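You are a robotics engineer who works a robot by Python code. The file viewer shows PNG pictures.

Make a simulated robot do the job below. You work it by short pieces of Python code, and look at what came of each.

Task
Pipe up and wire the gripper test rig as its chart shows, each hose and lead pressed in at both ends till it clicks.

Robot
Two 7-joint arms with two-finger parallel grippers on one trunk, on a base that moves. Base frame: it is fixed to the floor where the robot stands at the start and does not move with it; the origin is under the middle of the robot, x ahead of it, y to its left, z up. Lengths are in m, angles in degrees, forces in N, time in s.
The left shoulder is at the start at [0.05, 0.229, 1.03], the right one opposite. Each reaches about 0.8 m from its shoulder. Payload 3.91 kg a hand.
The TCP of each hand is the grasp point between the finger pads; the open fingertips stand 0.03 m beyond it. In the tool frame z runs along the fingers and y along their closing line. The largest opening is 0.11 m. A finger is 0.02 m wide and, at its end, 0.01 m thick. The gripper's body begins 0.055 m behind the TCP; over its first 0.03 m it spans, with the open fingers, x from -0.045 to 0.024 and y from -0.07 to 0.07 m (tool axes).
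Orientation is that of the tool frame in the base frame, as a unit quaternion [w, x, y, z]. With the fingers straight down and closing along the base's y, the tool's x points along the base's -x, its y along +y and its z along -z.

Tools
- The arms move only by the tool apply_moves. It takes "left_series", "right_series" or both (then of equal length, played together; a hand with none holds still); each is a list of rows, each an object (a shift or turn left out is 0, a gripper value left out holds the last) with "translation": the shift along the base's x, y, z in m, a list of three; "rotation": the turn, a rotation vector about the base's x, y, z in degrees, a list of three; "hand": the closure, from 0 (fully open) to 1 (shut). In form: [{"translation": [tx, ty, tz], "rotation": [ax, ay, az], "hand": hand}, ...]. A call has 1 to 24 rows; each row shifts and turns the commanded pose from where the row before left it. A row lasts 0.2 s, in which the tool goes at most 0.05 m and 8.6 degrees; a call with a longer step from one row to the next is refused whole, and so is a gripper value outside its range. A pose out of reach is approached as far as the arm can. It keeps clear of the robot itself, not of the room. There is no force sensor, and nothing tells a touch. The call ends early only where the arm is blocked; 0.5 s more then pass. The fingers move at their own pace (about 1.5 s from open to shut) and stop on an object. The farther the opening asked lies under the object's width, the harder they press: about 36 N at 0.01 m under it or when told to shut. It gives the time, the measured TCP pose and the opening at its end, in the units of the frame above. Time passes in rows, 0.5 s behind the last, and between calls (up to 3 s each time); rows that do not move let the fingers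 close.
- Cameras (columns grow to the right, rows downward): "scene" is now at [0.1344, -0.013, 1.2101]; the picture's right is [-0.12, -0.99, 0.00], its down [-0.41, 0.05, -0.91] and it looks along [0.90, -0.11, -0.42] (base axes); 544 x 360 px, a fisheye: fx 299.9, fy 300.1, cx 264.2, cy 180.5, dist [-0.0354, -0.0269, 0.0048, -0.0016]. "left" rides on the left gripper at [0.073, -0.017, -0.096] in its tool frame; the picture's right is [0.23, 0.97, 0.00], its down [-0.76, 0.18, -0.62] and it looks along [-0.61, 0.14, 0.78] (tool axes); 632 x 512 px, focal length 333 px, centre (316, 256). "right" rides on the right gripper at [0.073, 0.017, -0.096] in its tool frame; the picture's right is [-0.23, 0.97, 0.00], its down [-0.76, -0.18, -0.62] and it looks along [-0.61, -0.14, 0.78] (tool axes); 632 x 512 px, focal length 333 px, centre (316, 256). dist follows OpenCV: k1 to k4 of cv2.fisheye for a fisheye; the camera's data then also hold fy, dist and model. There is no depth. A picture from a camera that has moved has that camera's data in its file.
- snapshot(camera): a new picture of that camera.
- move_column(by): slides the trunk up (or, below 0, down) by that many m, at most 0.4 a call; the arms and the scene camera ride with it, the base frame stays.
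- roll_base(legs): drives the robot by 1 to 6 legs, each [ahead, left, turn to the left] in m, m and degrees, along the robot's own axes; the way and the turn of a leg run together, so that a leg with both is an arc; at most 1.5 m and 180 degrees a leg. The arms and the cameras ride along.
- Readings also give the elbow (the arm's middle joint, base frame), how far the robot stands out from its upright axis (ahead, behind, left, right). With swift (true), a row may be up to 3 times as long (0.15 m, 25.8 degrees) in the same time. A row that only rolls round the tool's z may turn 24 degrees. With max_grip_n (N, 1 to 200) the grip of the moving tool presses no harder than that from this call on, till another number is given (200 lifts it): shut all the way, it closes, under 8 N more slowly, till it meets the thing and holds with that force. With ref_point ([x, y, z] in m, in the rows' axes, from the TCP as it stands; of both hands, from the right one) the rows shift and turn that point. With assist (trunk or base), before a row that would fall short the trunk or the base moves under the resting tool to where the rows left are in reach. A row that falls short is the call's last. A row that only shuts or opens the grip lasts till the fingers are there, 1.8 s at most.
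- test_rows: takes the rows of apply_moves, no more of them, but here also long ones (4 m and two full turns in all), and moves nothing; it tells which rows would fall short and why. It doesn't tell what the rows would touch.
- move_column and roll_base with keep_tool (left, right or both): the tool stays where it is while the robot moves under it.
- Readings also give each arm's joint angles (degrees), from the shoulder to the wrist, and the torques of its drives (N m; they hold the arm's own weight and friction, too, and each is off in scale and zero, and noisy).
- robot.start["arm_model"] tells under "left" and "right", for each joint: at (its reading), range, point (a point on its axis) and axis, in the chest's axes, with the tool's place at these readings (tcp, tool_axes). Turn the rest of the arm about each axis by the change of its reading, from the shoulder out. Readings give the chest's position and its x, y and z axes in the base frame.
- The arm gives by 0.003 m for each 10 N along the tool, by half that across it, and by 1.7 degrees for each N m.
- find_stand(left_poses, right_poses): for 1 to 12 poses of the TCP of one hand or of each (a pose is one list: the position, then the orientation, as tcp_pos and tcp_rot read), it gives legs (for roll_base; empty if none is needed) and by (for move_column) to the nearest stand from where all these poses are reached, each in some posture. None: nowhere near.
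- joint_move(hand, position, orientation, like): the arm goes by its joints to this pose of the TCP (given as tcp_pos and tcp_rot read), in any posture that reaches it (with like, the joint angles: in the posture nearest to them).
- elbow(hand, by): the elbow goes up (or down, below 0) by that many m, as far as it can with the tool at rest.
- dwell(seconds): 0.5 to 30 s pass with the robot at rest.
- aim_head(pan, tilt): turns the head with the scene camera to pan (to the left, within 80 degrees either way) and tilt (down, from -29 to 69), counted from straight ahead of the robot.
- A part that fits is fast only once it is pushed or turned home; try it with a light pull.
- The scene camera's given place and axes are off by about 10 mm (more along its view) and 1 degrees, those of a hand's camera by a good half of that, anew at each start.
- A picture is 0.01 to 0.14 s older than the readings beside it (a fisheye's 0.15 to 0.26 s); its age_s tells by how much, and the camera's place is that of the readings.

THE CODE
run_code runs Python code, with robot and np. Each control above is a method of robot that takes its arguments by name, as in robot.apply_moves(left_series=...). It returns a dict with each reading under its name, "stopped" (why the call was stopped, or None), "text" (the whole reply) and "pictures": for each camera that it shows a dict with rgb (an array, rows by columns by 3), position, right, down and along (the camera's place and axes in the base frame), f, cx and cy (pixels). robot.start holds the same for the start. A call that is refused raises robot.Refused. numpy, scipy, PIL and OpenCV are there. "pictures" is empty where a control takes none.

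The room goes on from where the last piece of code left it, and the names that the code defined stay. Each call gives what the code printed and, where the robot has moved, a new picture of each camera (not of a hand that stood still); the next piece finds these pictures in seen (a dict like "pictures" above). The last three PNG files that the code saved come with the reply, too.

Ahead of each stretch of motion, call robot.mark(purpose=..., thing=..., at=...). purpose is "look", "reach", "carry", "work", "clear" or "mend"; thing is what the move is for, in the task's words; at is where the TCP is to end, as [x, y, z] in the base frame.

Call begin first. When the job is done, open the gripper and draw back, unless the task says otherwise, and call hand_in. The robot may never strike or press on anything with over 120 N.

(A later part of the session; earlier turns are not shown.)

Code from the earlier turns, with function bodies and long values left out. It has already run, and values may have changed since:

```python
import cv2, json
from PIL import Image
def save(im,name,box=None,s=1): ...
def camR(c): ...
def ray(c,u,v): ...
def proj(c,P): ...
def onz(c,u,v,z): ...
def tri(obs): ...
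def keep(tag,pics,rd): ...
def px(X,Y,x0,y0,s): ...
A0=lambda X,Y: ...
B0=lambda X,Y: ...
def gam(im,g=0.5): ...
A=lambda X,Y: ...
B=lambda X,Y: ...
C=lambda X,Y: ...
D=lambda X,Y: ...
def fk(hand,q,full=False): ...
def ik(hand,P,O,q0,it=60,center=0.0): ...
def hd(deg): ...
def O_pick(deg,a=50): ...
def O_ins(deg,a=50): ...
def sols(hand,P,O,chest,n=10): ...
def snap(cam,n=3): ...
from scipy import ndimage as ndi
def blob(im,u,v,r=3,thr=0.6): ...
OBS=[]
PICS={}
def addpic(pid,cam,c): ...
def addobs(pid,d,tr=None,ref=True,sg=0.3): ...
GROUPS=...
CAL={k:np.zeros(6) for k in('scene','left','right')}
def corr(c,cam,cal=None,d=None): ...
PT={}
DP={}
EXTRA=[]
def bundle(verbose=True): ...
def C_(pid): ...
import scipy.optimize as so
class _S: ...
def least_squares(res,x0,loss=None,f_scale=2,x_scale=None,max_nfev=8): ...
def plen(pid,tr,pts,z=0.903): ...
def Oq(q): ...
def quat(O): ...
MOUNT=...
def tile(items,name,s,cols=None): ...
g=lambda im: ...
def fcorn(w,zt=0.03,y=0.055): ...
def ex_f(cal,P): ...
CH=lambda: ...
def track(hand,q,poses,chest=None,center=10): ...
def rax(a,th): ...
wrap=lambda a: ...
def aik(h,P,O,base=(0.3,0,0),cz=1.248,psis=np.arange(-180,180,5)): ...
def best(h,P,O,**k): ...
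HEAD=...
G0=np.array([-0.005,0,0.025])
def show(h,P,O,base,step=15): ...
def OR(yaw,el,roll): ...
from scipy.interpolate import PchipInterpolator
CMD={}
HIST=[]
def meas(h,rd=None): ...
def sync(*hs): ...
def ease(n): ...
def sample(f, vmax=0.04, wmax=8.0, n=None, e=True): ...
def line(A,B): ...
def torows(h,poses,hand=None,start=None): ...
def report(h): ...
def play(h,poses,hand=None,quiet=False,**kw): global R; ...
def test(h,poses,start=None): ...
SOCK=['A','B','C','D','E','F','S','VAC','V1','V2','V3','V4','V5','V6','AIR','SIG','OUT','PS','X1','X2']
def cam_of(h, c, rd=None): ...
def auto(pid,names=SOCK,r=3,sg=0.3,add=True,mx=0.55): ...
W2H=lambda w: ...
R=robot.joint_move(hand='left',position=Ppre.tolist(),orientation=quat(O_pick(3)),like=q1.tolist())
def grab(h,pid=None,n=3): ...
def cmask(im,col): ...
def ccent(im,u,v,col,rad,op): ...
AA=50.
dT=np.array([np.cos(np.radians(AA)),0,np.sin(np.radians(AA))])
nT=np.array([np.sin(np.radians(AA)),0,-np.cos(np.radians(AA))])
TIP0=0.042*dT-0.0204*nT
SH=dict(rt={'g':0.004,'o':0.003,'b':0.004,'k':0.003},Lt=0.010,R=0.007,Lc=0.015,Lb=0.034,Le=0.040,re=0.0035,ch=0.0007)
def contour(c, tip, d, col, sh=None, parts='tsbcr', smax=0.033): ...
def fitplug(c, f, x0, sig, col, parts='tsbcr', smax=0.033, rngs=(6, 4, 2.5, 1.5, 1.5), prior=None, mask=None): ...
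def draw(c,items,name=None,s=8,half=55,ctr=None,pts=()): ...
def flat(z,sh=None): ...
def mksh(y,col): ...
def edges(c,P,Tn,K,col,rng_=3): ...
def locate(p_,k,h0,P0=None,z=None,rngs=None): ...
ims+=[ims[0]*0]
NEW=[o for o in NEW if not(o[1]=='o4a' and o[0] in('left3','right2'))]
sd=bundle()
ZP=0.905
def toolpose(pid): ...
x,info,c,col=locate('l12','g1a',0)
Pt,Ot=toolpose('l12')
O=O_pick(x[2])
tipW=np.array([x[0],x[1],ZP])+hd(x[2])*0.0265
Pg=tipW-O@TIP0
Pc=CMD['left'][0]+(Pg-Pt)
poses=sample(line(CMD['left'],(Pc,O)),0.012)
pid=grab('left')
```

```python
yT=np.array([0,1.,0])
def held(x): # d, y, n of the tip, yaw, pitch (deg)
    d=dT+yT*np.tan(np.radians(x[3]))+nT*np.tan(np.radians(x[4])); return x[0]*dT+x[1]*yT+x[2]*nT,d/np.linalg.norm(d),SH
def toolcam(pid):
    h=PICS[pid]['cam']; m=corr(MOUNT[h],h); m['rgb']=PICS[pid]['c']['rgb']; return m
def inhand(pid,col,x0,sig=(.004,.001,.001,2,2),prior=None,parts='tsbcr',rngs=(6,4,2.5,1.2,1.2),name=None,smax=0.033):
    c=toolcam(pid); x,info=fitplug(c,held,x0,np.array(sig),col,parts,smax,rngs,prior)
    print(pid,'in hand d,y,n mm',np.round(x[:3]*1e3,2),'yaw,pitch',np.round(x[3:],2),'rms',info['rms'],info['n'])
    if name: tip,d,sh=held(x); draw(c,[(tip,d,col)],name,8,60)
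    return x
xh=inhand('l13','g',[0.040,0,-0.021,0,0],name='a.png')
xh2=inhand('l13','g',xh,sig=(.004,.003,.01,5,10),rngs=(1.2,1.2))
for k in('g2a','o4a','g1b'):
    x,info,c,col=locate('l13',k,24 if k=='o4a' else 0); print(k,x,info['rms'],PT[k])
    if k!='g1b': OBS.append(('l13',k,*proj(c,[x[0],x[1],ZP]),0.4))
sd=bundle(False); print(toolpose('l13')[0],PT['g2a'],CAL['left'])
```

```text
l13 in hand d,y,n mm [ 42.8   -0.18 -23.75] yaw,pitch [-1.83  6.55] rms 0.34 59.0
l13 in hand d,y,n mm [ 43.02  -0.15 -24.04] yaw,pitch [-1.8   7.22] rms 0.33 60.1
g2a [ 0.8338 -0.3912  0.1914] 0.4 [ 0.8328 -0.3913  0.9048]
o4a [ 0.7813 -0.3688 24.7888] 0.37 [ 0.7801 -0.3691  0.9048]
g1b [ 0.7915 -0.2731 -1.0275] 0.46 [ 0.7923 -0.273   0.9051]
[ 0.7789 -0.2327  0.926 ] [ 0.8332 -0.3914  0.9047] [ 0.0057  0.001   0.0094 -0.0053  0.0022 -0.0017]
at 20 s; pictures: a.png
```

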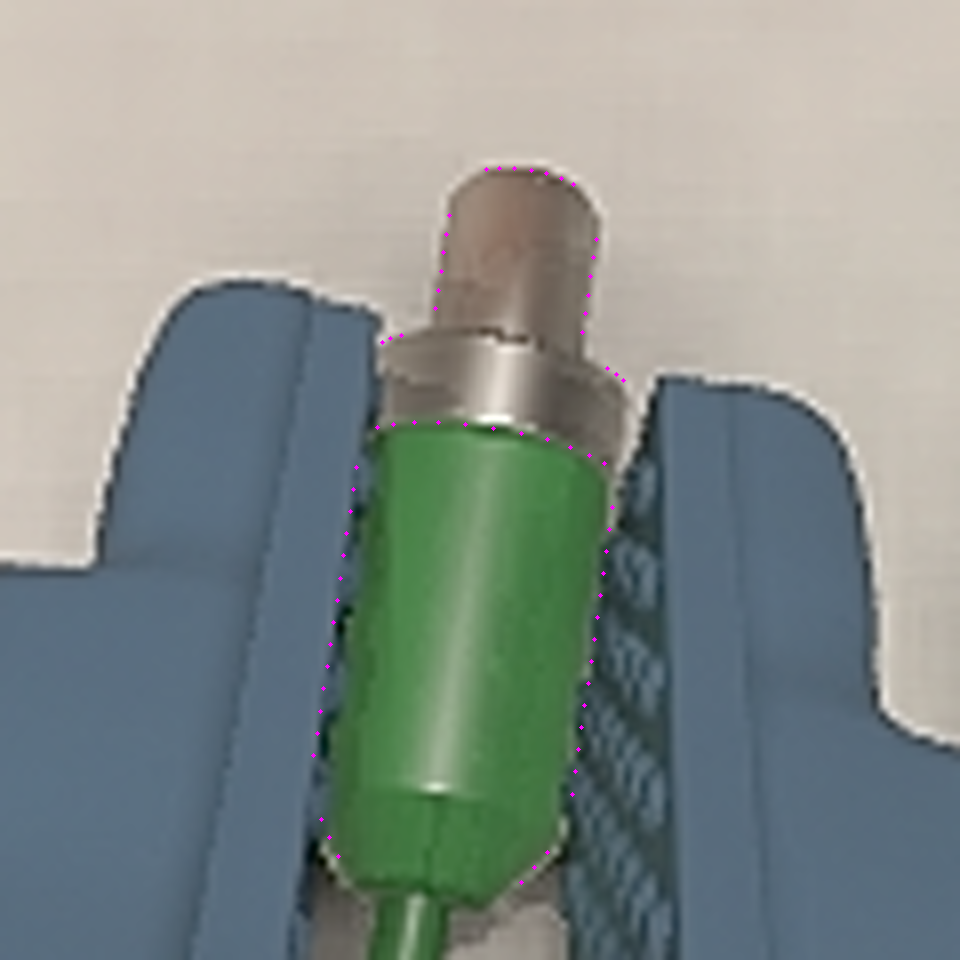

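```python
COLONLY=[False]
def edges(c,P,Tn,K,col,rng_=3):
    im=c['rgb'].astype(np.float32); uv=proj(c,P); t=proj(c,P+Tn/np.linalg.norm(Tn,axis=1)[:,None]*1e-4)-uv; t/=np.linalg.norm(t,axis=1)[:,None]
    n=np.stack([-t[:,1],t[:,0]],1); o=np.arange(-rng_-2,rng_+2.01,0.25); pr=0
    for a in(-1,0,1):
        X=uv[:,None,:]+n[:,None,:]*o[None,:,None]+t[:,None,:]*a*0.8
        pr=pr+cv2.remap(im,X[...,0].astype(np.float32),X[...,1].astype(np.float32),cv2.INTER_LINEAR,borderMode=cv2.BORDER_REPLICATE)/3
    g=np.linalg.norm(ndi.gaussian_filter1d(pr,2.2,axis=1,order=1),axis=2)*4
    if col!='k' and (rng_>1.6 or COLONLY[0]):
        gc=np.abs(ndi.gaussian_filter1d(np.clip(cmask(pr,col),0.0,0.45),3,axis=1,order=1))*4*400
        m=np.isin(K,['b','r'] if rng_<=1.6 else['b','c','r']); g[m]=gc[m]
        if rng_>3: g[~m]=0
    g=g[:,8:-8]*np.exp(-0.5*(o[8:-8]/(rng_*1.2))**2); oo=o[8:-8]; i=np.clip(g.argmax(1),1,len(oo)-2); j=np.arange(len(P))
    a,b_,c_=g[j,i-1],g[j,i],g[j,i+1]; off=oo[i]+0.25*np.clip(0.5*(a-c_)/(a-2*b_+c_-1e-9),-1,1)
    w=np.clip((b_-6)/20,0,1)*(np.abs(off)<rng_-0.3)
    if COLONLY[0]: w=w*np.where(np.isin(K,['b','r']),0.35,1)
    return uv+n*off[:,None],n,w
_inh=inhand
def inhand(*a,**k):
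    COLONLY[0]=True
    try: return _inh(*a,**k)
    finally: COLONLY[0]=False
xh=inhand('l13','g',[0.041,0,-0.0213,0,0],sig=(.004,.001,.0001,2,0.1),name='a.png')
def path(W,ref=G0):
    # W: rows of x,y,z of the grip point, yaw, elevation, roll
    W=np.array(W,float); dl=np.maximum(np.linalg.norm(np.diff(W[:,:3],axis=0),axis=1)/0.04,np.abs(np.diff(W[:,3:],axis=0)).max(1)/12)+1e-3
    s=np.r_[0,np.cumsum(dl)]; s/=s[-1]; I=PchipInterpolator(s,W)
    def f(t):
        w=I(min(max(t,0),1)); O=OR(*w[3:]); return w[:3]-O@ref,O
    return f
def here(h,roll0=0,ref=G0):
    P,O=CMD[h]; z=O[:,2]; yaw=np.degrees(np.arctan2(z[1],z[0])); el=np.degrees(np.arcsin(-z[2])); M=O_ins(yaw,el).T@O; r_=np.degrees(np.arctan2(M[1,0],M[0,0]))
    return [*(P+O@ref),yaw,el,roll0+wrap(r_-roll0)]
def over(k,xh,yaw,up,el=AA):
    O=OR(yaw,el,0); return [*(PT[k]+[0,0,up]+O@(G0-held(xh)[0])),yaw,el,0]
Wp=[here('left',180),(0.785,-0.215,0.965,-3,42,172),(0.76,-0.06,1.02,-25,52,105),(0.755,0.14,1.02,-10,58,40),(0.79,0.30,1.03,5,55,5),over('PS',xh,0,0.05)+np.array([-0.04,0,0,0,0,0])]
poses=sample(path(Wp),0.04); print(len(poses))
for x in track('left',R['left_joint angles'],poses)[::3]: print(x)
t=test('left',poses)
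```

```text
l13 in hand d,y,n mm [ 40.52  -0.29 -21.29] yaw,pitch [-0.35  0.  ] rms 0.25 31.5
30
([63, -1, -95, 88, 13, -87, -84], 0.0)
([69, 14, -88, 110, 25, -88, -71], 0.0)
([70, 32, -83, 122, 37, -79, -56], 0.0)
([69, 45, -78, 126, 45, -74, -41], 0.0)
([67, 55, -75, 129, 50, -73, -25], 0.0)
([64, 64, -72, 129, 54, -71, -8], 0.0)
([61, 73, -68, 128, 57, -68, 7], 0.0)
([56, 83, -64, 124, 61, -62, 21], 0.0)
([53, 86, -60, 115, 64, -56, 33], 0.0)
([57, 67, -57, 90, 62, -57, 27], 0.0)
every row is in reach
at 20 s; pictures: scene, a.png
```

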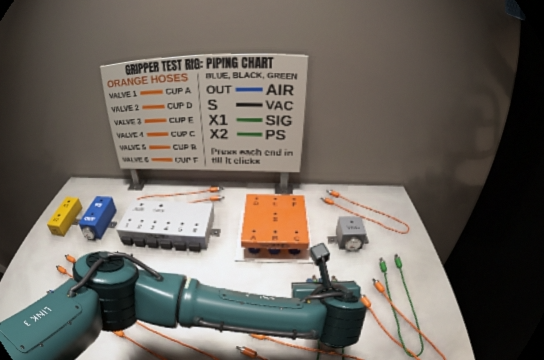

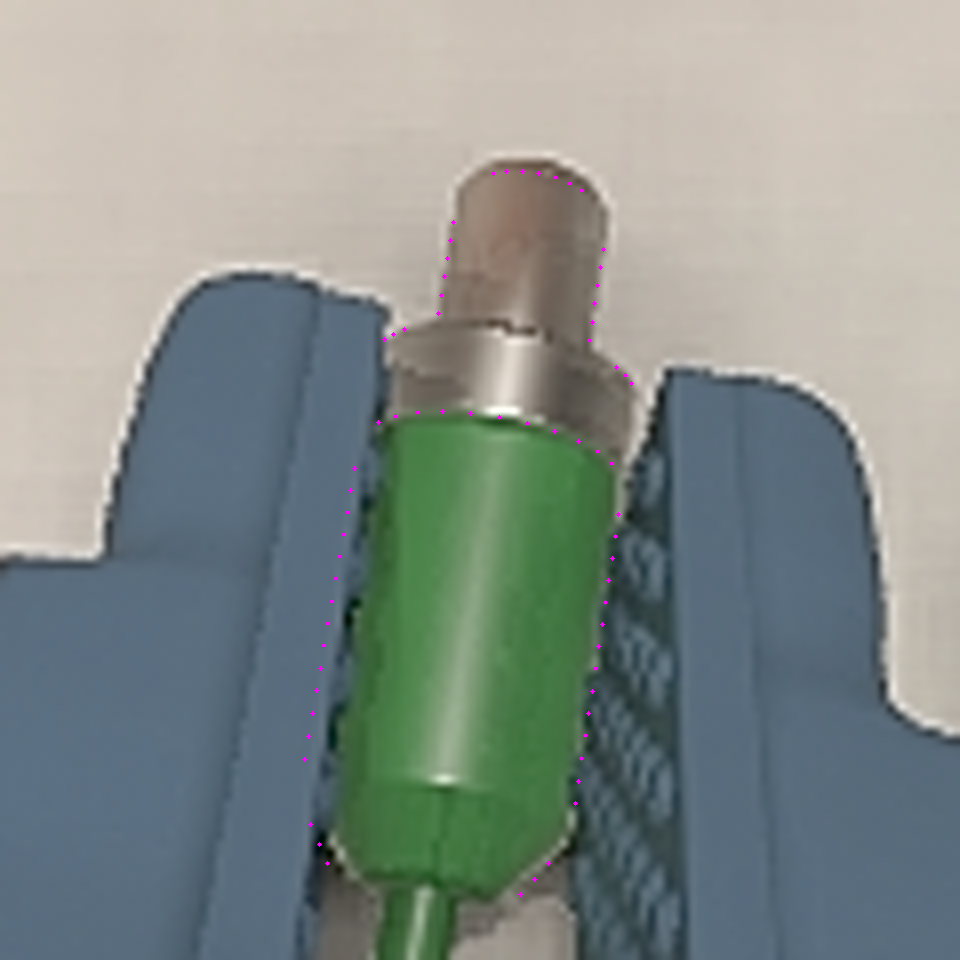

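```python
robot.mark(purpose='carry',thing='green lead to PS',at=poses[-1][0].tolist())
play('left',poses[:17])
c=snap('right',1)[0]; save(c['rgb'],'a.png',(100,0,632,300),2.5)
```

```text
left t 24.0 tcp [0.7398 0.1021 1.0388] err mm [-1.   0.2 -0.7] deg [0.04 0.06 0.25] w 0.0123 q [38, 60, -41, 129, 51, -81, -12]
at 24 s; pictures: scene, left, a.png
```

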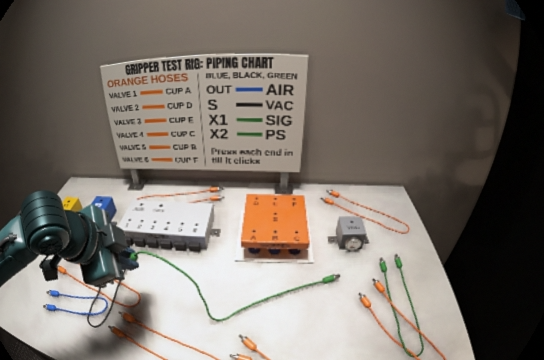

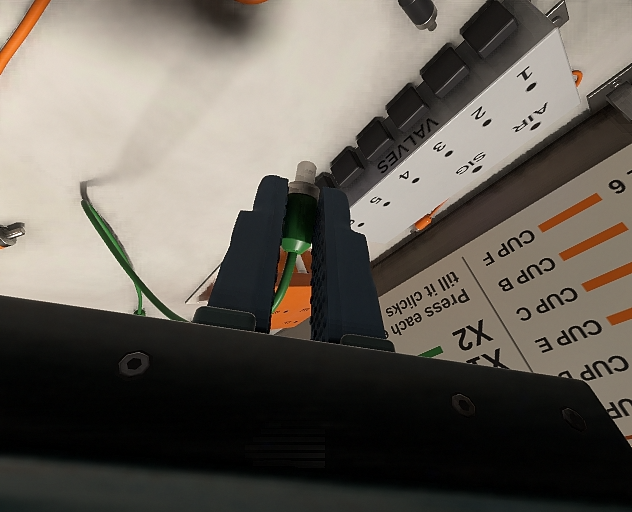

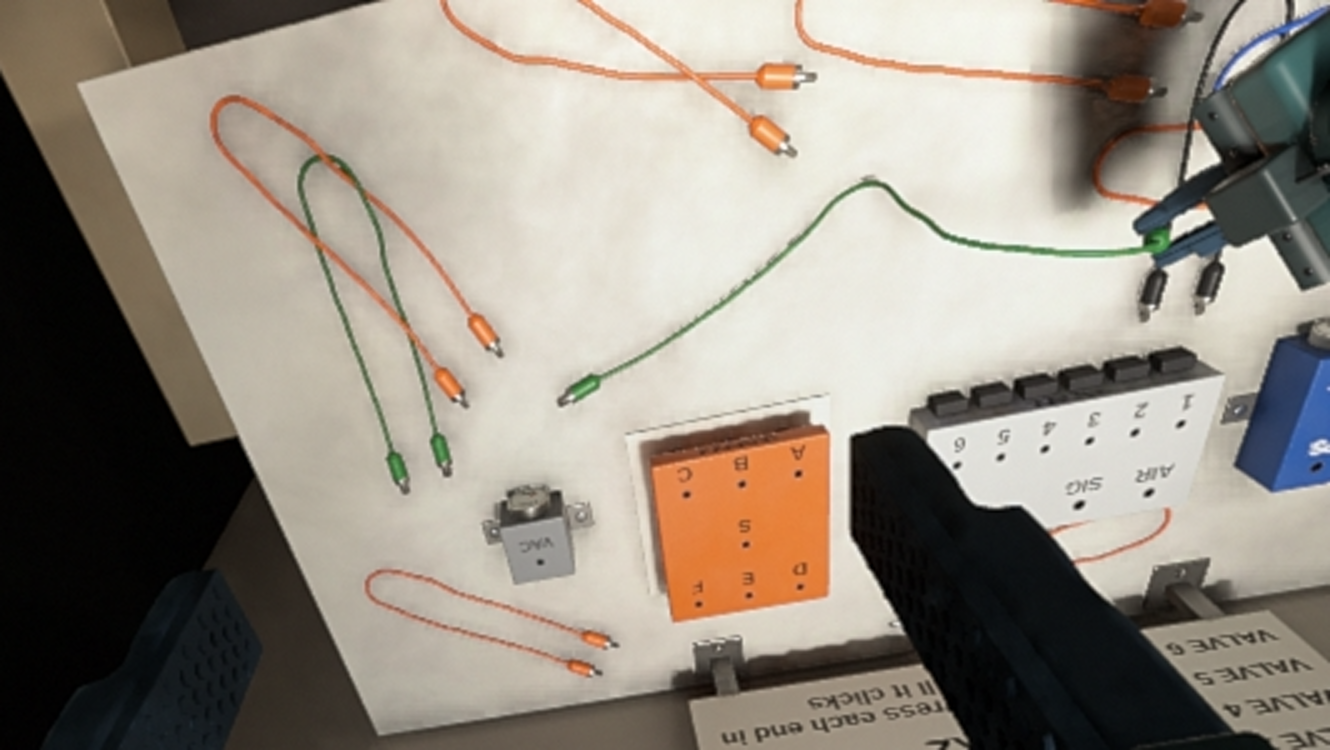

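```python
def ellfit(pid,k,rad=0.0033,rngs=(3,2,1.2),uv0=None,ret=False):
    # centre of a socket hole from the edge of its dark disc
    c=C_(pid); im=c['rgb'].astype(np.float32).max(2); P0=PT[k].copy()
    if uv0 is not None: P0=onz(c,*uv0,P0[2])
    an=np.radians(np.arange(0,360,12)); U=np.stack([np.cos(an),np.sin(an),0*an],1); Tn=np.stack([-np.sin(an),np.cos(an),0*an],1); x=np.r_[P0[:2],rad]
    pts=lambda x:proj(c,np.r_[x[:2],P0[2]]+U*x[2])
    for rg in rngs:
        uv=pts(x); t=proj(c,np.r_[x[:2],P0[2]]+U*x[2]+Tn*1e-5)-uv; t/=np.linalg.norm(t,axis=1)[:,None]; n=np.stack([t[:,1],-t[:,0]],1); n*=np.sign(((uv-uv.mean(0))*n).sum(1))[:,None]
        o=np.arange(-rg-2,rg+2.01,0.25); X=uv[:,None]+n[:,None]*o[None,:,None]
        pr=cv2.remap(im,X[...,0].astype(np.float32),X[...,1].astype(np.float32),cv2.INTER_LINEAR)
        g=(ndi.gaussian_filter1d(pr,2,axis=1,order=1)*4)[:,8:-8]; oo=o[8:-8]; i=np.clip(g.argmax(1),1,len(oo)-2); j=np.arange(len(uv))
        a,b_,c_=g[j,i-1],g[j,i],g[j,i+1]; off=oo[i]+0.25*np.clip(0.5*(a-c_)/(a-2*b_+c_-1e-9),-1,1); w=np.clip(b_/15,0,1); E=uv+n*off[:,None]
        s=so.least_squares(lambda y:((pts(y)-E)*n).sum(1)*w/0.3,x,loss='soft_l1',x_scale=1e-3); x=s.x
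    return proj(c,np.r_[x[:2],P0[2]]),x[2],np.sqrt((s.fun**2).mean())*0.3,w.mean()
HR={k:0.0033 for k in SOCK}; HR.update({k:0.0043 for k in('X1','X2','PS','SIG')}); HR.update(AIR=0.0038,OUT=0.0038)
def holes(pid,names,add=True,r=5):
    c=C_(pid); im=c['rgb']; out={}
    for k in names:
        u,v=proj(c,PT[k]); b=blob(im,u,v,max(r,0.004*333/np.linalg.norm(PT[k]-c['position'])+1))
        if b is None: print(k,'none'); continue
        uv,rad,rms,wm=ellfit(pid,k,HR[k],uv0=b[:2]); ok=rms<0.35 and wm>0.7 and abs(rad-HR[k])<0.001
        print(pid,k,np.round(uv,1),'d',np.round(uv-[u,v],1),'blob',np.round(np.array(b[:2])-uv,1),'r %.2f rms %.2f w %.2f'%(rad*1e3,rms,wm),'' if ok else 'BAD')
        if ok:
            out[k]=uv
            if add: OBS.append((pid,k,uv[0],uv[1],0.3))
    return out
pid=grab('left'); holes(pid,['V1','V2','V3','V4','V5','AIR','SIG'])
play('left',poses[17:])
pid=grab('left'); print(pid); holes(pid,['PS','OUT','X1','X2','AIR','V1'])
```

```text
l14 V1 [530.8  86.5] d [-2.1  2.9] blob [-0. -0.] r 3.27 rms 0.10 w 1.00 
l14 V2 [486.5 122.3] d [-1.7  2.5] blob [ 0. -0.] r 3.28 rms 0.08 w 1.00 
l14 V3 [448.3 153.3] d [-1.6  2.3] blob [ 0.1 -0.1] r 3.33 rms 0.08 w 1.00 
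l14 V4 [415.2 180.1] d [-1.2  1.9] blob [ 0. -0.] r 3.34 rms 0.07 w 1.00 
l14 V5 [386.2 203.5] d [-0.8  1.7] blob [-0.1  0. ] r 3.25 rms 0.09 w 1.00 
l14 AIR [535.  125.8] d [-1.7  2.2] blob [ 0.1 -0.1] r 4.03 rms 0.09 w 1.00 
l14 SIG [476.6 168.8] d [-1.2  1.9] blob [ 0. -0.] r 4.65 rms 0.09 w 1.00 
left t 27.0 tcp [0.9353 0.3056 1.0385] err mm [-0.1  1.1 -0.4] deg [ 0.11 -0.13  0.04] w 0.0123 q [49, 49, -33, 74, 53, -64, 8] 
l15
l15 PS [307.6 120.1] d [0.5 2.9] blob [-0.  -0.1] r 4.47 rms 0.16 w 1.00 
l15 OUT [332.1  43.6] d [0.6 4.8] blob [-0.2 -0.5] r 4.09 rms 0.12 w 1.00 
l15 X1 [502.1 153.2] d [-1.2  2.6] blob [ 0.1 -0.1] r 4.59 rms 0.12 w 1.00 
l15 X2 [603.1  89.7] d [-1.8  4.5] blob [ 2.  -1.1] r 4.62 rms 0.16 w 1.00 
l15 AIR [73.6 50.7] d [2.5 4.7] blob [-3.2 -2.1] r 3.59 rms 0.44 w 0.89 BAD
V1 none
at 27 s; pictures: scene, left
```

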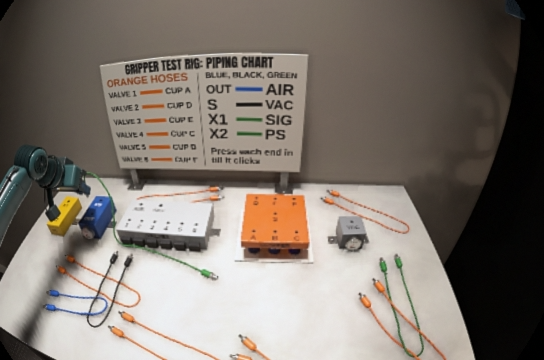

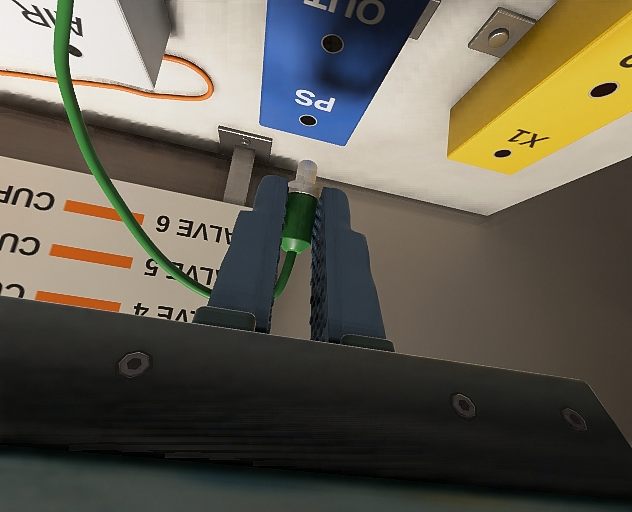

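```python
HR.update({k:0.0046 for k in('X1','X2','PS','SIG')}); HR.update(AIR=0.00405,OUT=0.00405)
sd=bundle()
for k in('PS','OUT','X1','X2','AIR','SIG','V1','V6','A','g2a'): print(k,PT[k],np.round(sd[k]*1e3,1))
# shape of the free parts, from the pictures of lying plugs
for p_,k,h0 in(('l12','g1a',-0.7),('l13','g1b',-1),('l13','o4a',24),('l12','o4a',24),('l12','g2a',-1)):
    x,info,c,col=locate(p_,k,h0)
    f=lambda y:(np.array([y[0],y[1],ZP])+hd(y[2])*0.0265,hd(y[2]),dict(SH,rt={col:y[3]},Lt=y[4],Lc=y[5],R=y[6]))
    y,info=fitplug(c,f,np.r_[x,SH['rt'][col],.0105,.0155,.007],np.array([.005,.005,15,.001,.002,.002,.001]),col,parts='tscb',rngs=(2.2,1.5,1.2))
    print(p_,k,np.round(y[3:]*1e3,2),info['rms'])
tile([(gam(PICS[p]['c']['rgb'],0.7),(275,150,335,225)) for p in('l13','l14','l15')],'a.png',9)
```

```text
scene [-2.8  1.8 23.7] [-0.57  0.09 -0.68] +- [2.1 2.4 1.1] [0.19 0.16 0.09]
left [5.7 1.  9.2] [-0.31  0.14 -0.07] +- [0.3 0.3 0.3] [0.09 0.08 0.07]
right [ 0.8 -4.1 -1.4] [0.04 0.43 0.18] +- [0.3 0.3 0.4] [0.08 0.07 0.08]
l11 7 rms 0.08 max 0.19 [ 0.4 -0.1  0.1] [ 0.03 -0.02 -0.06]
l12 3 rms 0.09 max 0.12 [ 0.1  0.2 -0.1] [-0.   -0.01  0.03]
l13 2 rms 0.11 max 0.15 [-0.6 -0.1  0.1] [-0.    0.02 -0.01]
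l14 7 rms 0.04 max 0.08 [-0.  1. -0.] [0.04 0.01 0.05]
l15 4 rms 0.03 max 0.04 [-0.4 -0.6 -0.5] [-0.02  0.02 -0.01]
left2 30 rms 0.17 max 0.57 [ 0.3 -0.1  0.3] [-0.   -0.06  0.01]
left3 20 rms 0.05 max 0.12 [ 0.  -0.1  0. ] [-0.02 -0.    0.01]
right1 26 rms 0.28 max 0.91 [ 0.4 -0.1 -0.2] [-0.02 -0.06 -0.04]
right2 33 rms 0.21 max 0.92 [0.  0.1 0.3] [0.05 0.01 0.02]
right3 20 rms 0.04 max 0.08 [-0.4 -0.3  0.2] [-0.01  0.03 -0.01]
scene0 10 rms 0.13 max 0.25 [-0.1  0.1 -0.4] [-0.    0.07  0.01]
scene1 10 rms 0.19 max 0.38 [ 0.2 -0.2  0.2] [-0.02 -0.05 -0.04]
scene2 19 rms 0.14 max 0.42 [0.  0.1 0.1] [ 0.02 -0.01  0.03]
PS [0.9974 0.3042 0.9485] [1.  0.6 0.8]
OUT [0.9416 0.3057 0.9485] [0.9 0.6 0.8]
X1 [0.997  0.4287 0.9391] [1.5 1.1 1.2]
X2 [0.9353 0.4303 0.9391] [1.1 1.1 1.2]
AIR [0.9943 0.1792 0.9434] [1.  0.6 0.8]
SIG [0.9929 0.1243 0.9434] [0.9 0.5 0.8]
V1 [0.9346 0.1907 0.9434] [0.8 0.5 0.8]
V6 [0.9303 0.0208 0.9434] [0.8 0.5 0.8]
A [ 0.8993 -0.1089  0.9579] [0.7 0.5 0.8]
g2a [ 0.8331 -0.3913  0.9052] [0.7 0.7 0.8]
Traceback (most recent call last):
  File "code38", line 9, in <module>
    y,info=fitplug(c,f,np.r_[x,SH['rt'][col],.0105,.0155,.007],np.array([.005,.005,15,.001,.002,.002,.001]),col,parts='tscb',rngs=(2.2,1.5,1.2))
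           ~~~~~~~^^^^^^^^^^^^^^^^^^^^^^^^^^^^^^^^^^^^^^^^^^^^^^^^^^^^^^^^^^^^^^^^^^^^^^^^^^^^^^^^^^^^^^^^^^^^^^^^^^^^^^^^^^^^^^^^^^^^^^^^^^^^^^
  File "code30", line 44, in fitplug
    s=so.least_squares(res,x,loss='soft_l1',x_scale=np.minimum(sig,0.01),max_nfev=30); x=s.x
  File "code30", line 43, in res
    return np.r_[((proj(c,Q)-E)*n).sum(1)*w/0.4,(y-prior)/sig]
                   ~~~~~~~~~^~
ValueError: operands could not be broadcast together with shapes (58,2) (64,2)
at 27 s; pictures: none, as the robot has not moved
```

```python
def contour(c,tip,d,col,sh=None,parts='tsbcr',smax=0.033):
    sh=sh or SH; rt=sh['rt'][col]; cp=np.array(c['position']); P=[];Tn=[];K=[]
    w=cp-tip; w=w-d*(w@d); D=np.linalg.norm(w); w/=D; s_=np.cross(d,w)
    def side(r,ss,k,r2=None):
        for sg in(-1,1):
            for s in ss:
                rr=r if r2 is None else r+(r2-r)*(s-sh['Lb'])/(sh['Le']-sh['Lb'])
                ca=rr/D; n=ca*w+sg*np.sqrt(1-ca*ca)*s_
                P.append(tip-d*s+rr*n); Tn.append(d if r2 is None else -d*(sh['Le']-sh['Lb'])+n*(r2-r)); K.append(k)
    def ring(s,r,angs,k,sign=1):
        for a in np.radians(angs):
            P.append(tip-d*s+r*(sign*np.cos(a)*w+np.sin(a)*s_)); Tn.append(-sign*np.sin(a)*w+np.cos(a)*s_); K.append(k)
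    fr=lambda s:1 if (cp-(tip-d*s))@d<0 else -1
    if 't' in parts:
        side(rt,np.linspace(0.002,sh['Lt']-0.003,8),'t'); ring(0,rt-sh['ch'],np.linspace(-40,40,7),'e',fr(0))
    if 's' in parts: ring(sh['Lt'],sh['R'],[-66,-58,-50,50,58,66],'s',fr(sh['Lt']))
    if 'c' in parts: ring(sh['Lc'],sh['R'],np.linspace(-50,50,11),'c')
    if 'b' in parts: side(sh['R'],np.linspace(0.0175,smax,13),'b')
    if 'r' in parts: side(sh['R'],sh['Lb']+np.linspace(.3,.7,3)*(sh['Le']-sh['Lb']),'r',sh['re'])
    return np.array(P),np.array(Tn),np.array(K)
for p_,k,h0 in(('l12','g1a',-0.7),('l13','g1b',-1),('l13','o4a',24),('l12','o4a',24),('l12','g2a',-1)):
    x,info,c,col=locate(p_,k,h0)
    f=lambda y:(np.array([y[0],y[1],ZP])+hd(y[2])*0.0265,hd(y[2]),dict(SH,rt={col:y[3]},Lt=y[4],Lc=y[5],R=y[6]))
    y,info=fitplug(c,f,np.r_[x,SH['rt'][col],.0105,.0155,.007],np.array([.005,.005,15,.001,.002,.002,.001]),col,parts='tscb',rngs=(2.2,1.5,1.2))
    print(p_,k,np.round(y[3:]*1e3,2),info['rms'])
tile([(gam(PICS[p]['c']['rgb'],0.7),(275,150,335,225)) for p in('l13','l14','l15')],'a.png',9)
```

```text
l12 g1a [ 4.11 10.81 15.7   6.87] 0.1
l13 g1b [ 4.13 10.63 15.52  6.7 ] 0.14
l13 o4a [ 2.78 11.32 15.42  7.02] 0.18
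l12 o4a [ 2.77 11.29 15.55  6.99] 0.18
l12 g2a [ 4.23 10.79 15.7   7.04] 0.16
at 27 s; pictures: a.png
```

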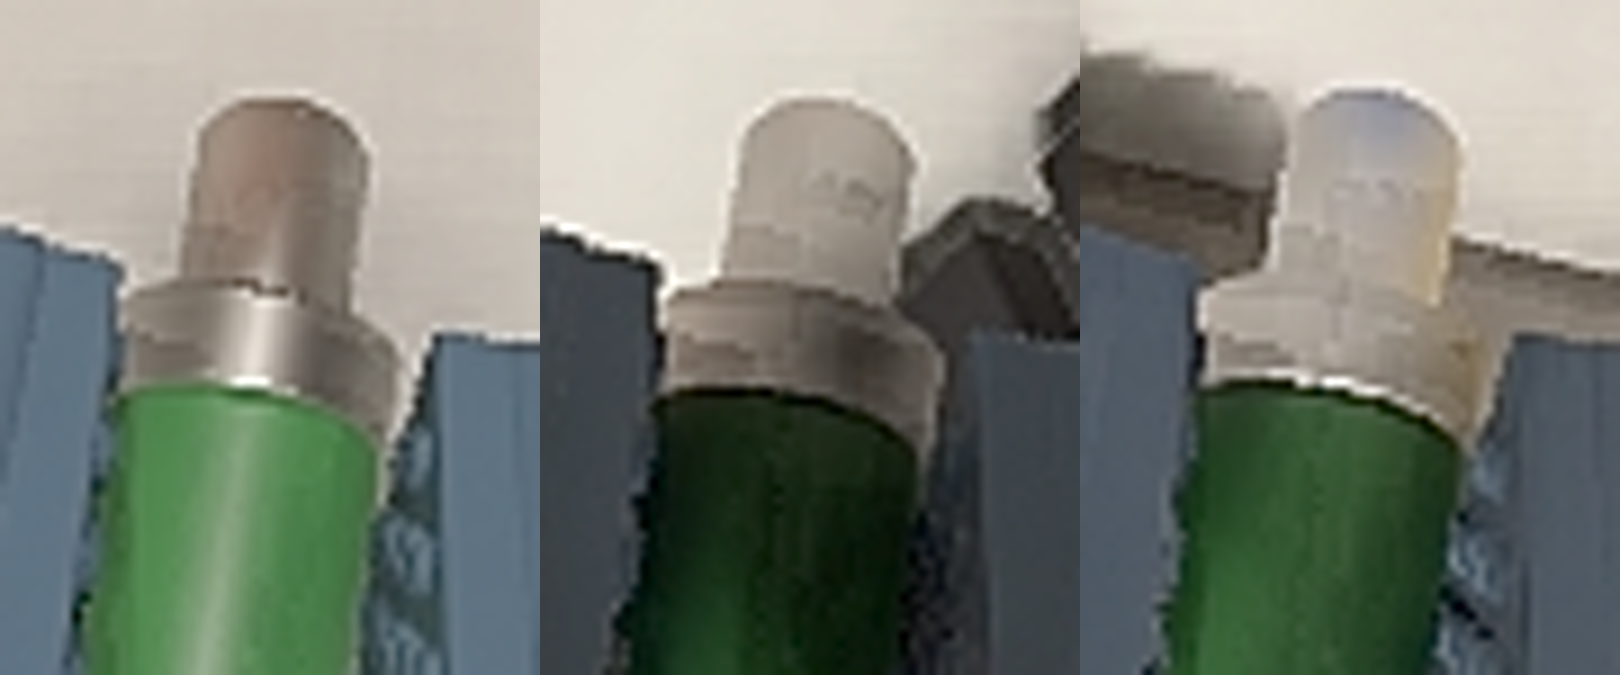

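```python
SH.update(Lt=0.0108,Lc=0.0156,R=0.007,Lb=0.0346,Le=0.039); SH['rt'].update(g=0.00415,o=0.0028,b=0.00355,k=0.0028)
ims=[]
for p_ in('l13','l14','l15'):
    x=inhand(p_,'g',[0.0413,-0.0002,-0.0213,0,0],sig=(.004,.001,.0001,1,0.1),parts='tsc',rngs=(1.6,1.5,1.2))
    tip,d,sh=held(x); ims.append(draw(toolcam(p_),[(tip,d,'g',SH,'tsc')],None,8,33))
    y=inhand(p_,'g',x,sig=(.004,.002,.01,3,10),parts='tsc',rngs=(1.2,1.2))
Image.fromarray(np.hstack(ims)).save('a.png')
```

```text
l13 in hand d,y,n mm [ 41.15  -0.3  -21.3 ] yaw,pitch [-0.57  0.02] rms 0.24 38.4
l13 in hand d,y,n mm [ 42.4   -0.16 -23.39] yaw,pitch [-0.95  1.98] rms 0.14 37.4
l14 in hand d,y,n mm [ 41.1   -0.06 -21.28] yaw,pitch [-0.24  0.03] rms 0.23 39.0
l14 in hand d,y,n mm [ 41.62  -0.03 -21.87] yaw,pitch [-0.41  1.7 ] rms 0.14 38.0
l15 in hand d,y,n mm [ 41.38   0.22 -21.25] yaw,pitch [0.89 0.07] rms 0.37 37.9
l15 in hand d,y,n mm [ 41.12   0.15 -19.86] yaw,pitch [0.85 2.26] rms 0.15 37.1
at 27 s; pictures: a.png
```

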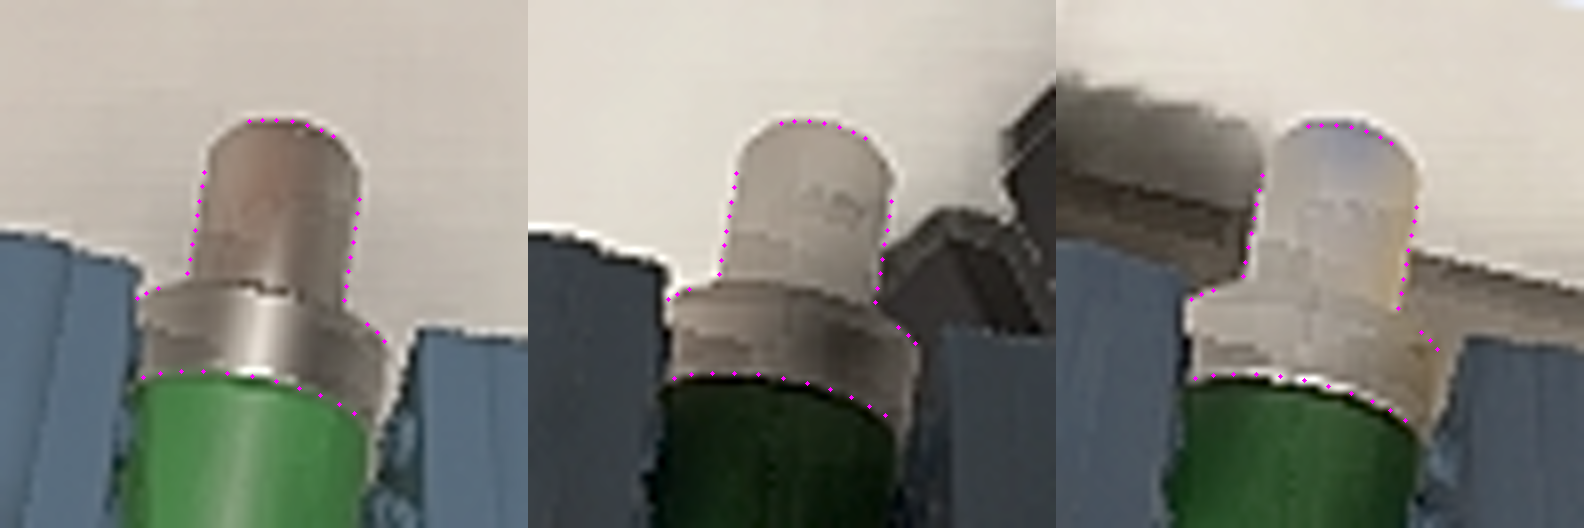

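```python
xh=np.array([0.0414,0.0002,-0.0212,0,0])
def pose_for(k,xh,yaw,up,el=AA):
    O=OR(yaw,el,0); return PT[k]+[0,0,up]-O@held(xh)[0],O
def pnp(pid,obs,sg=0.25):
    # refine one picture's pose from holes at known places
    def res(d):
        c=corr(PICS[pid]['c'],PICS[pid]['cam'],None,d)
        return np.r_[np.concatenate([(proj(c,PT[k])-uv)/sg for k,uv in obs.items()]) if obs else [],d/np.r_[[0.0007]*3,[0.0015]*3]]
    s=so.least_squares(res,np.zeros(6),x_scale=1e-3); DP[pid]=s.x
    print('pnp',np.round(s.x[:3]*1e3,1),np.round(np.degrees(s.x[3:]),2),'res',np.round(s.fun[:-6]*sg,1))
def offset(pid,k,xh):
    P,O=toolpose(pid); tip=P+O@held(xh)[0]; h=PICS[pid]['cam']; c=PICS[pid]['cmd']
    print('tip-hole mm',np.round((tip-PT[k])*1e3,2),'tool-cmd',np.round((P-c[0])*1e3,2),'axis',np.round(O@held(xh)[1],3)); return tip-PT[k]
P,O=pose_for('PS',xh,0,0.004)
f=path([here('left'),over('PS',xh,0,0.02)+np.array([-0.004,0,0,0,0,0]),over('PS',xh,0,0.004)])
play('left',sample(f,0.02))
pid=grab('left'); ob=holes(pid,['PS','OUT','X1','X2'],add=False); pnp(pid,ob)
x=inhand(pid,'g',xh,sig=(.004,.001,.0001,1,0.1),parts='tsc',rngs=(1.6,1.5,1.2)); e=offset(pid,'PS',x)
save(gam(PICS[pid]['c']['rgb'],0.8),'a.png',(245,100,365,220),9)
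```

```text
left t 28.5 tcp [0.9766 0.3042 0.9943] err mm [0.4 0.2 0.4] deg [ 0.11 -0.13  0.04] w 0.0123 q [54, 41, -35, 57, 51, -57, 0] 
l16 PS [306.3 156. ] d [-3.2  2. ] blob [ 0.4 -0.4] r 4.49 rms 0.32 w 0.96 
l16 OUT [342.7  60.4] d [-6.  5.] blob [4.9 0.4] r 4.14 rms 0.21 w 1.00 
l16 X1 [557.6 194.1] d [-5.6  1. ] blob [ 2.9 -0.3] r 4.54 rms 0.13 w 1.00 
X2 none
pnp [-1.9  1.  -0.2] [0.06 0.02 0.02] res [-0.1  0.   0.1 -0.1  0.1  0.1]
l16 in hand d,y,n mm [ 41.27   0.28 -21.19] yaw,pitch [0.78 0.03] rms 0.29 35.4
tip-hole mm [-1.41  1.17  4.39] tool-cmd [-1.43  0.96  0.24] axis [ 0.     0.017 -1.   ]
at 28 s; pictures: scene, left, a.png
```

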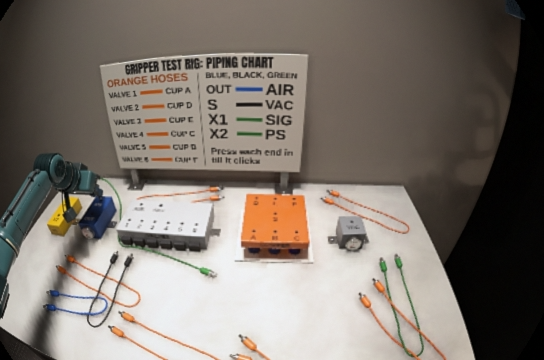

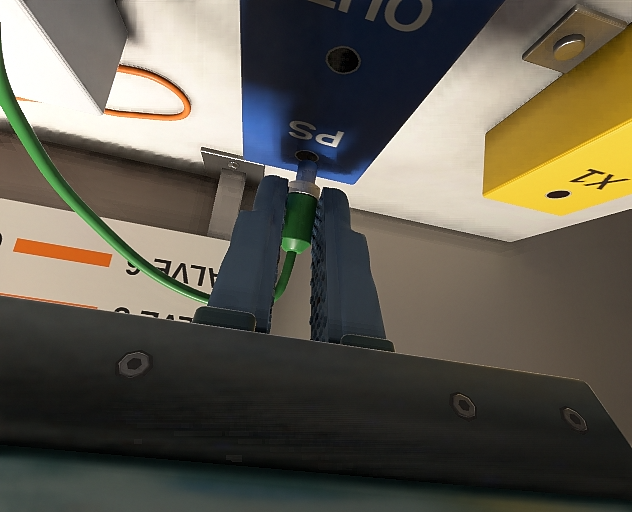

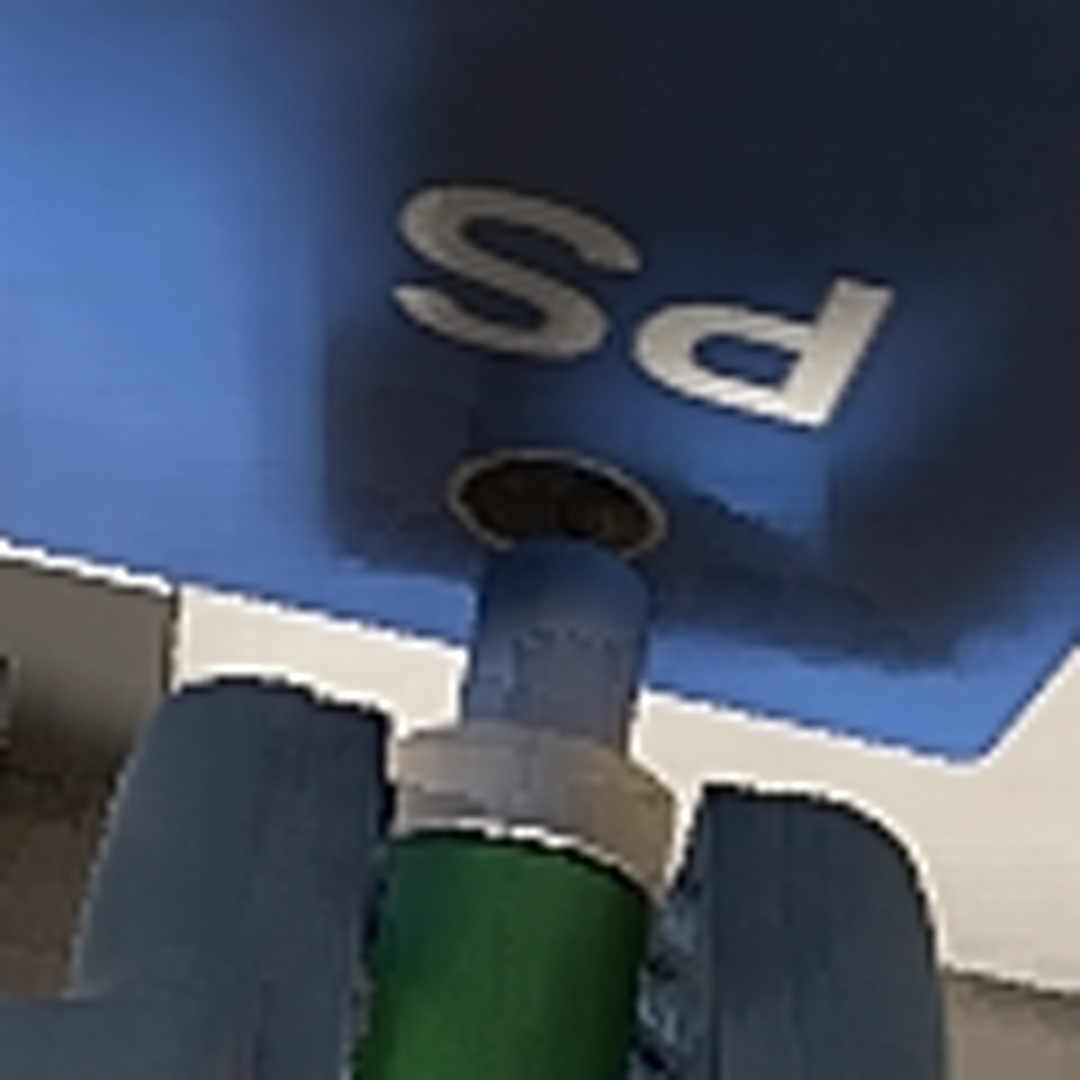

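```python
robot.mark(purpose='work',thing='green lead into PS',at=(CMD['left'][0]-e-[0,0,0.011]).tolist())
P,O=CMD['left']; P0=P-e   # commanded TCP with the tip at the mouth
play('left',[(P0+[0,0,0.003],O),(P0+[0,0,0.002],O),(P0,O),(P0-[0,0,0.002],O),(P0-[0,0,0.004],O)])
print(R['left_joint torques'],HIST[-2][2]['left_joint torques'])
def look(h,k,names,col,xh,half=60,fit=True):
    pid=grab(h); ob=holes(pid,names,add=False); pnp(pid,ob)
    x=inhand(pid,col,xh,sig=(.004,.001,.0001,1,0.1),parts='tsc' if fit is True else fit,rngs=(2.5,1.6,1.2)) if fit else xh
    e=offset(pid,k,x); c=C_(pid); u,v=proj(c,PT[k]); an=np.radians(np.arange(0,360,30))
    ring=proj(c,PT[k]+HR[k]*np.stack([np.cos(an),np.sin(an),0*an],1)); tip,d,_=held(x)
    draw(toolcam(pid),[(tip,d,col,SH,'tsc')],'a.png',8,half,ctr=(u,v+15),pts=[(p,(0,255,0)) for p in ring])
    return pid,x,e
pid,x,e=look('left','PS',['OUT','X1'],'g',x,fit='sc')
```

```text
left t 29.6 tcp [0.9769 0.3034 0.989 ] err mm [-0.8  0.6  3.4] deg [ 0.18 -0.13  0.19] w 0.0123 q [53, 40, -35, 56, 51, -56, 0] 
[12.01, 3.55, 4.56, 3.55, 0.16, 0.77, -0.01] [13.6, 4.96, 5.31, 3.77, 0.04, 0.77, 0.0]
l17 OUT [345.   79.5] d [-3.6  7.8] blob [ 3.4 -0.6] r 4.22 rms 0.24 w 1.00 
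l17 X1 [560.9 205.8] d [-3.4  3.3] blob [ 2.  -0.2] r 4.63 rms 0.13 w 1.00 
pnp [-1.4  0.4 -1.2] [0.02 0.04 0.01] res [ 0.  -0.1 -0.   0. ]
l17 in hand d,y,n mm [ 41.21  -0.01 -21.18] yaw,pitch [0.5  0.04] rms 0.3 16.4
tip-hole mm [-0.58 -0.26 -1.78] tool-cmd [-2.04  0.9   2.38] axis [ 0.001  0.013 -1.   ]
at 30 s; pictures: scene, left, a.png
```

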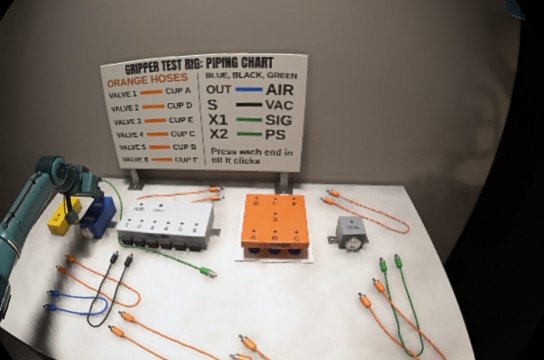

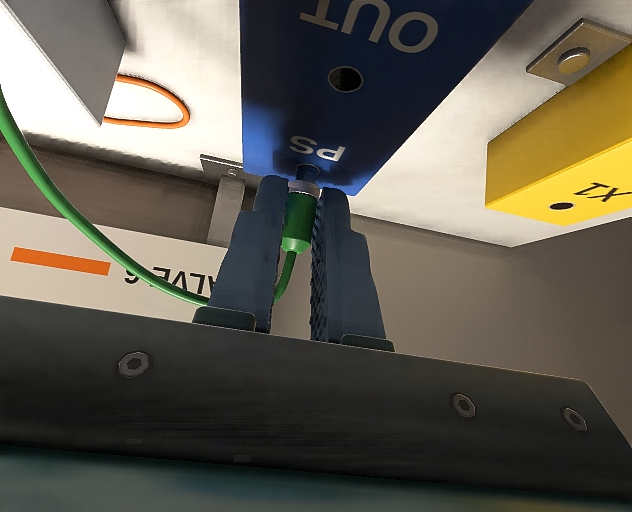

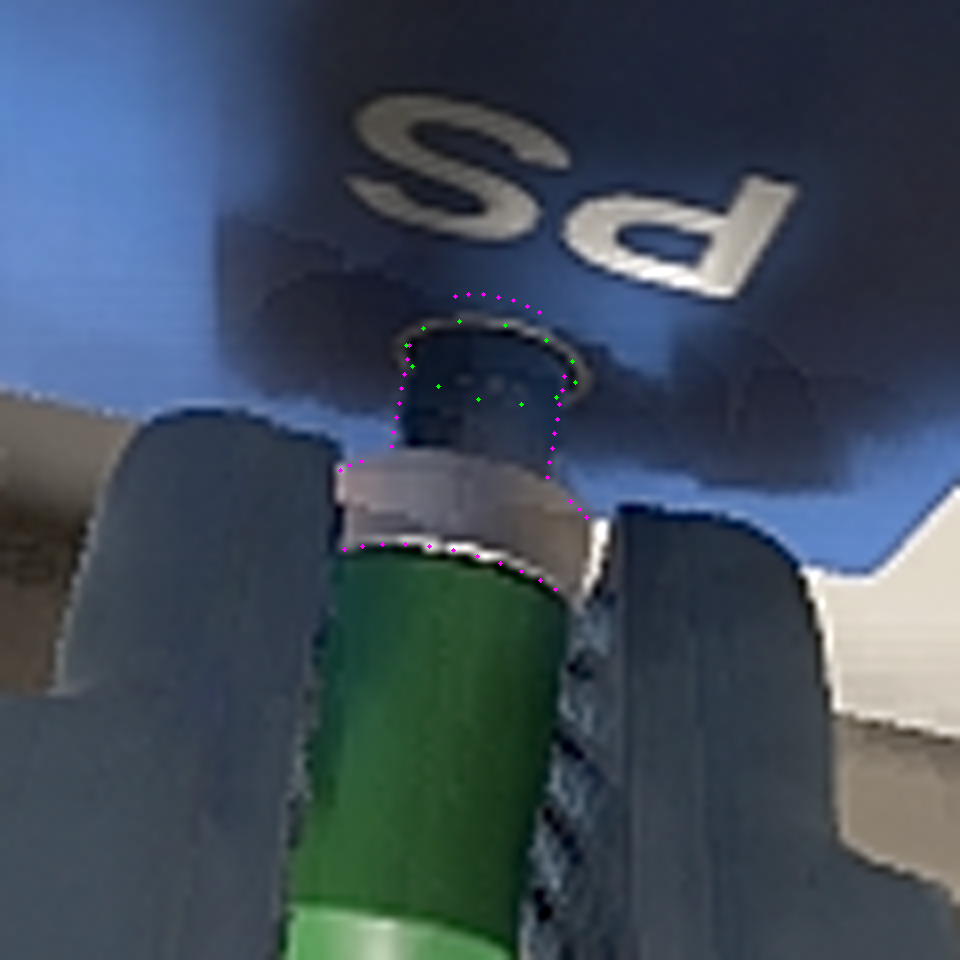

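```python
P0=P0+[0.0004,0.0001,0]
play('left',[(P0-[0,0,0.0065],O),(P0-[0,0,0.009],O)])
print(R['left_joint torques'])
pid,x,e=look('left','PS',['OUT','X1'],'g',x,fit='sc')
```

```text
left t 30.3 tcp [0.9756 0.3038 0.9858] err mm [-2.5  0.9  5.2] deg [ 0.22 -0.24  0.08] w 0.0123 q [53, 40, -35, 56, 51, -55, 0] 
[10.58, 3.67, 4.36, 2.78, 0.1, 0.61, -0.02]
l18 OUT [343.1  88.5] d [-0.3  5.7] blob [3.4 0.1] r 4.20 rms 0.21 w 0.99 
l18 X1 [561.3 210.7] d [-1.   2.1] blob [ 0.6 -0.1] r 4.61 rms 0.13 w 1.00 
pnp [-1.  -0.3 -0.9] [ 0.05  0.01 -0.04] res [ 0.  -0.1 -0.   0.1]
l18 in hand d,y,n mm [ 41.19  -0.13 -21.17] yaw,pitch [0.28 0.05] rms 0.24 15.3
tip-hole mm [-0.62 -0.33 -4.34] tool-cmd [-2.58  0.91  4.74] axis [ 0.003  0.009 -1.   ]
at 30 s; pictures: scene, a.png
```

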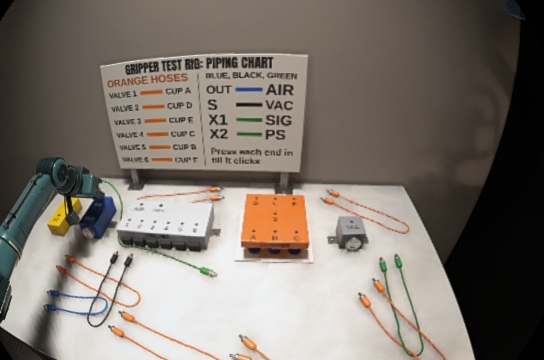

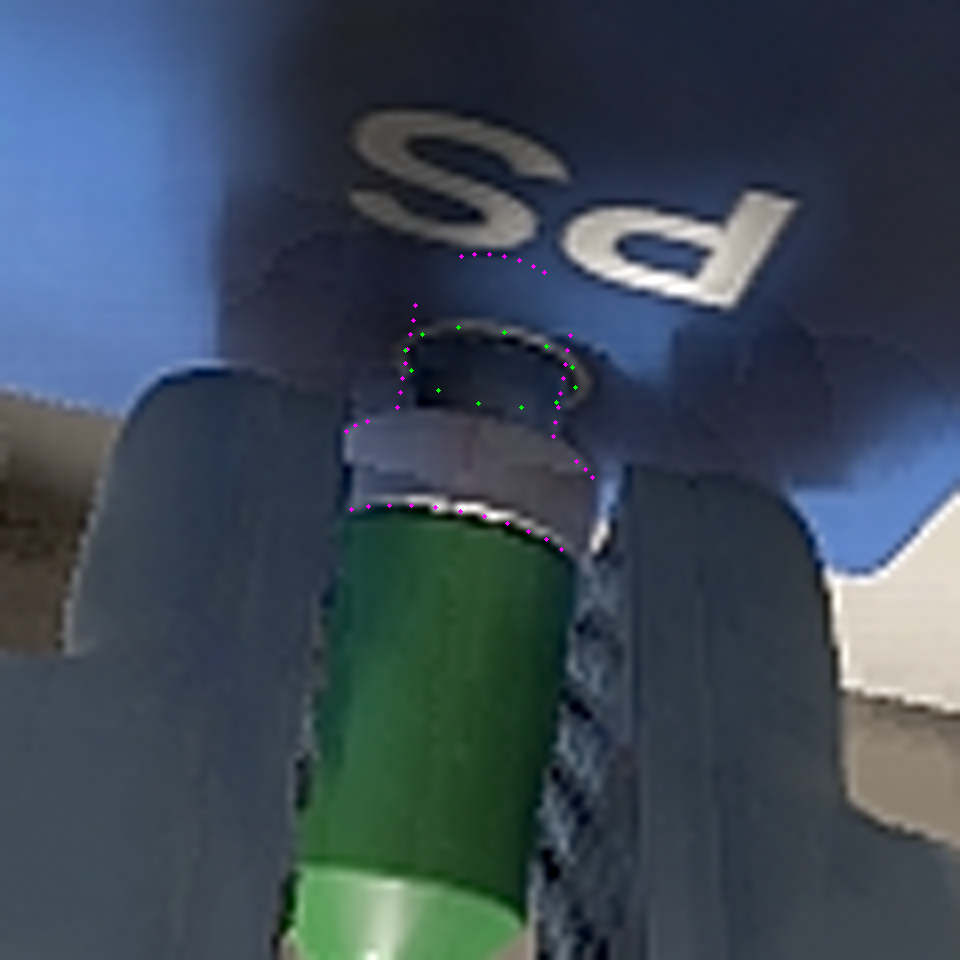

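```python
P0=P0+[-0.0005,-0.0004,0]
play('left',[(P0-[0,0,0.0125],O),(P0-[0,0,0.016],O)])
print(R['left_joint torques'])
pid,x,e=look('left','PS',['OUT','X1'],'g',x,fit='sc')
```

```text
left t 31.0 tcp [0.9767 0.3036 0.9806] err mm [-0.9  1.1  7. ] deg [ 0.24 -0.39  0.33] w 0.0123 q [52, 40, -35, 55, 51, -54, 0] 
[9.57, 2.5, 3.05, 2.17, 0.25, 0.37, 0.06]
l19 OUT [340.2 108.8] d [-1.7  7.4] blob [3.7 0.1] r 4.19 rms 0.23 w 0.96 
l19 X1 [560.6 221.5] d [-2.3  2.1] blob [ 1.7 -0.1] r 4.62 rms 0.12 w 1.00 
pnp [-1.6 -0.1 -1.1] [ 0.12 -0.02 -0.06] res [ 0.  -0.2 -0.1  0.2]
l19 in hand d,y,n mm [ 41.2   -0.14 -21.16] yaw,pitch [0.15 0.06] rms 0.3 16.4
tip-hole mm [ -0.5   -0.17 -10.23] tool-cmd [-2.09  1.31  5.79] axis [ 0.007  0.009 -1.   ]
at 31 s; pictures: scene, left, a.png
```

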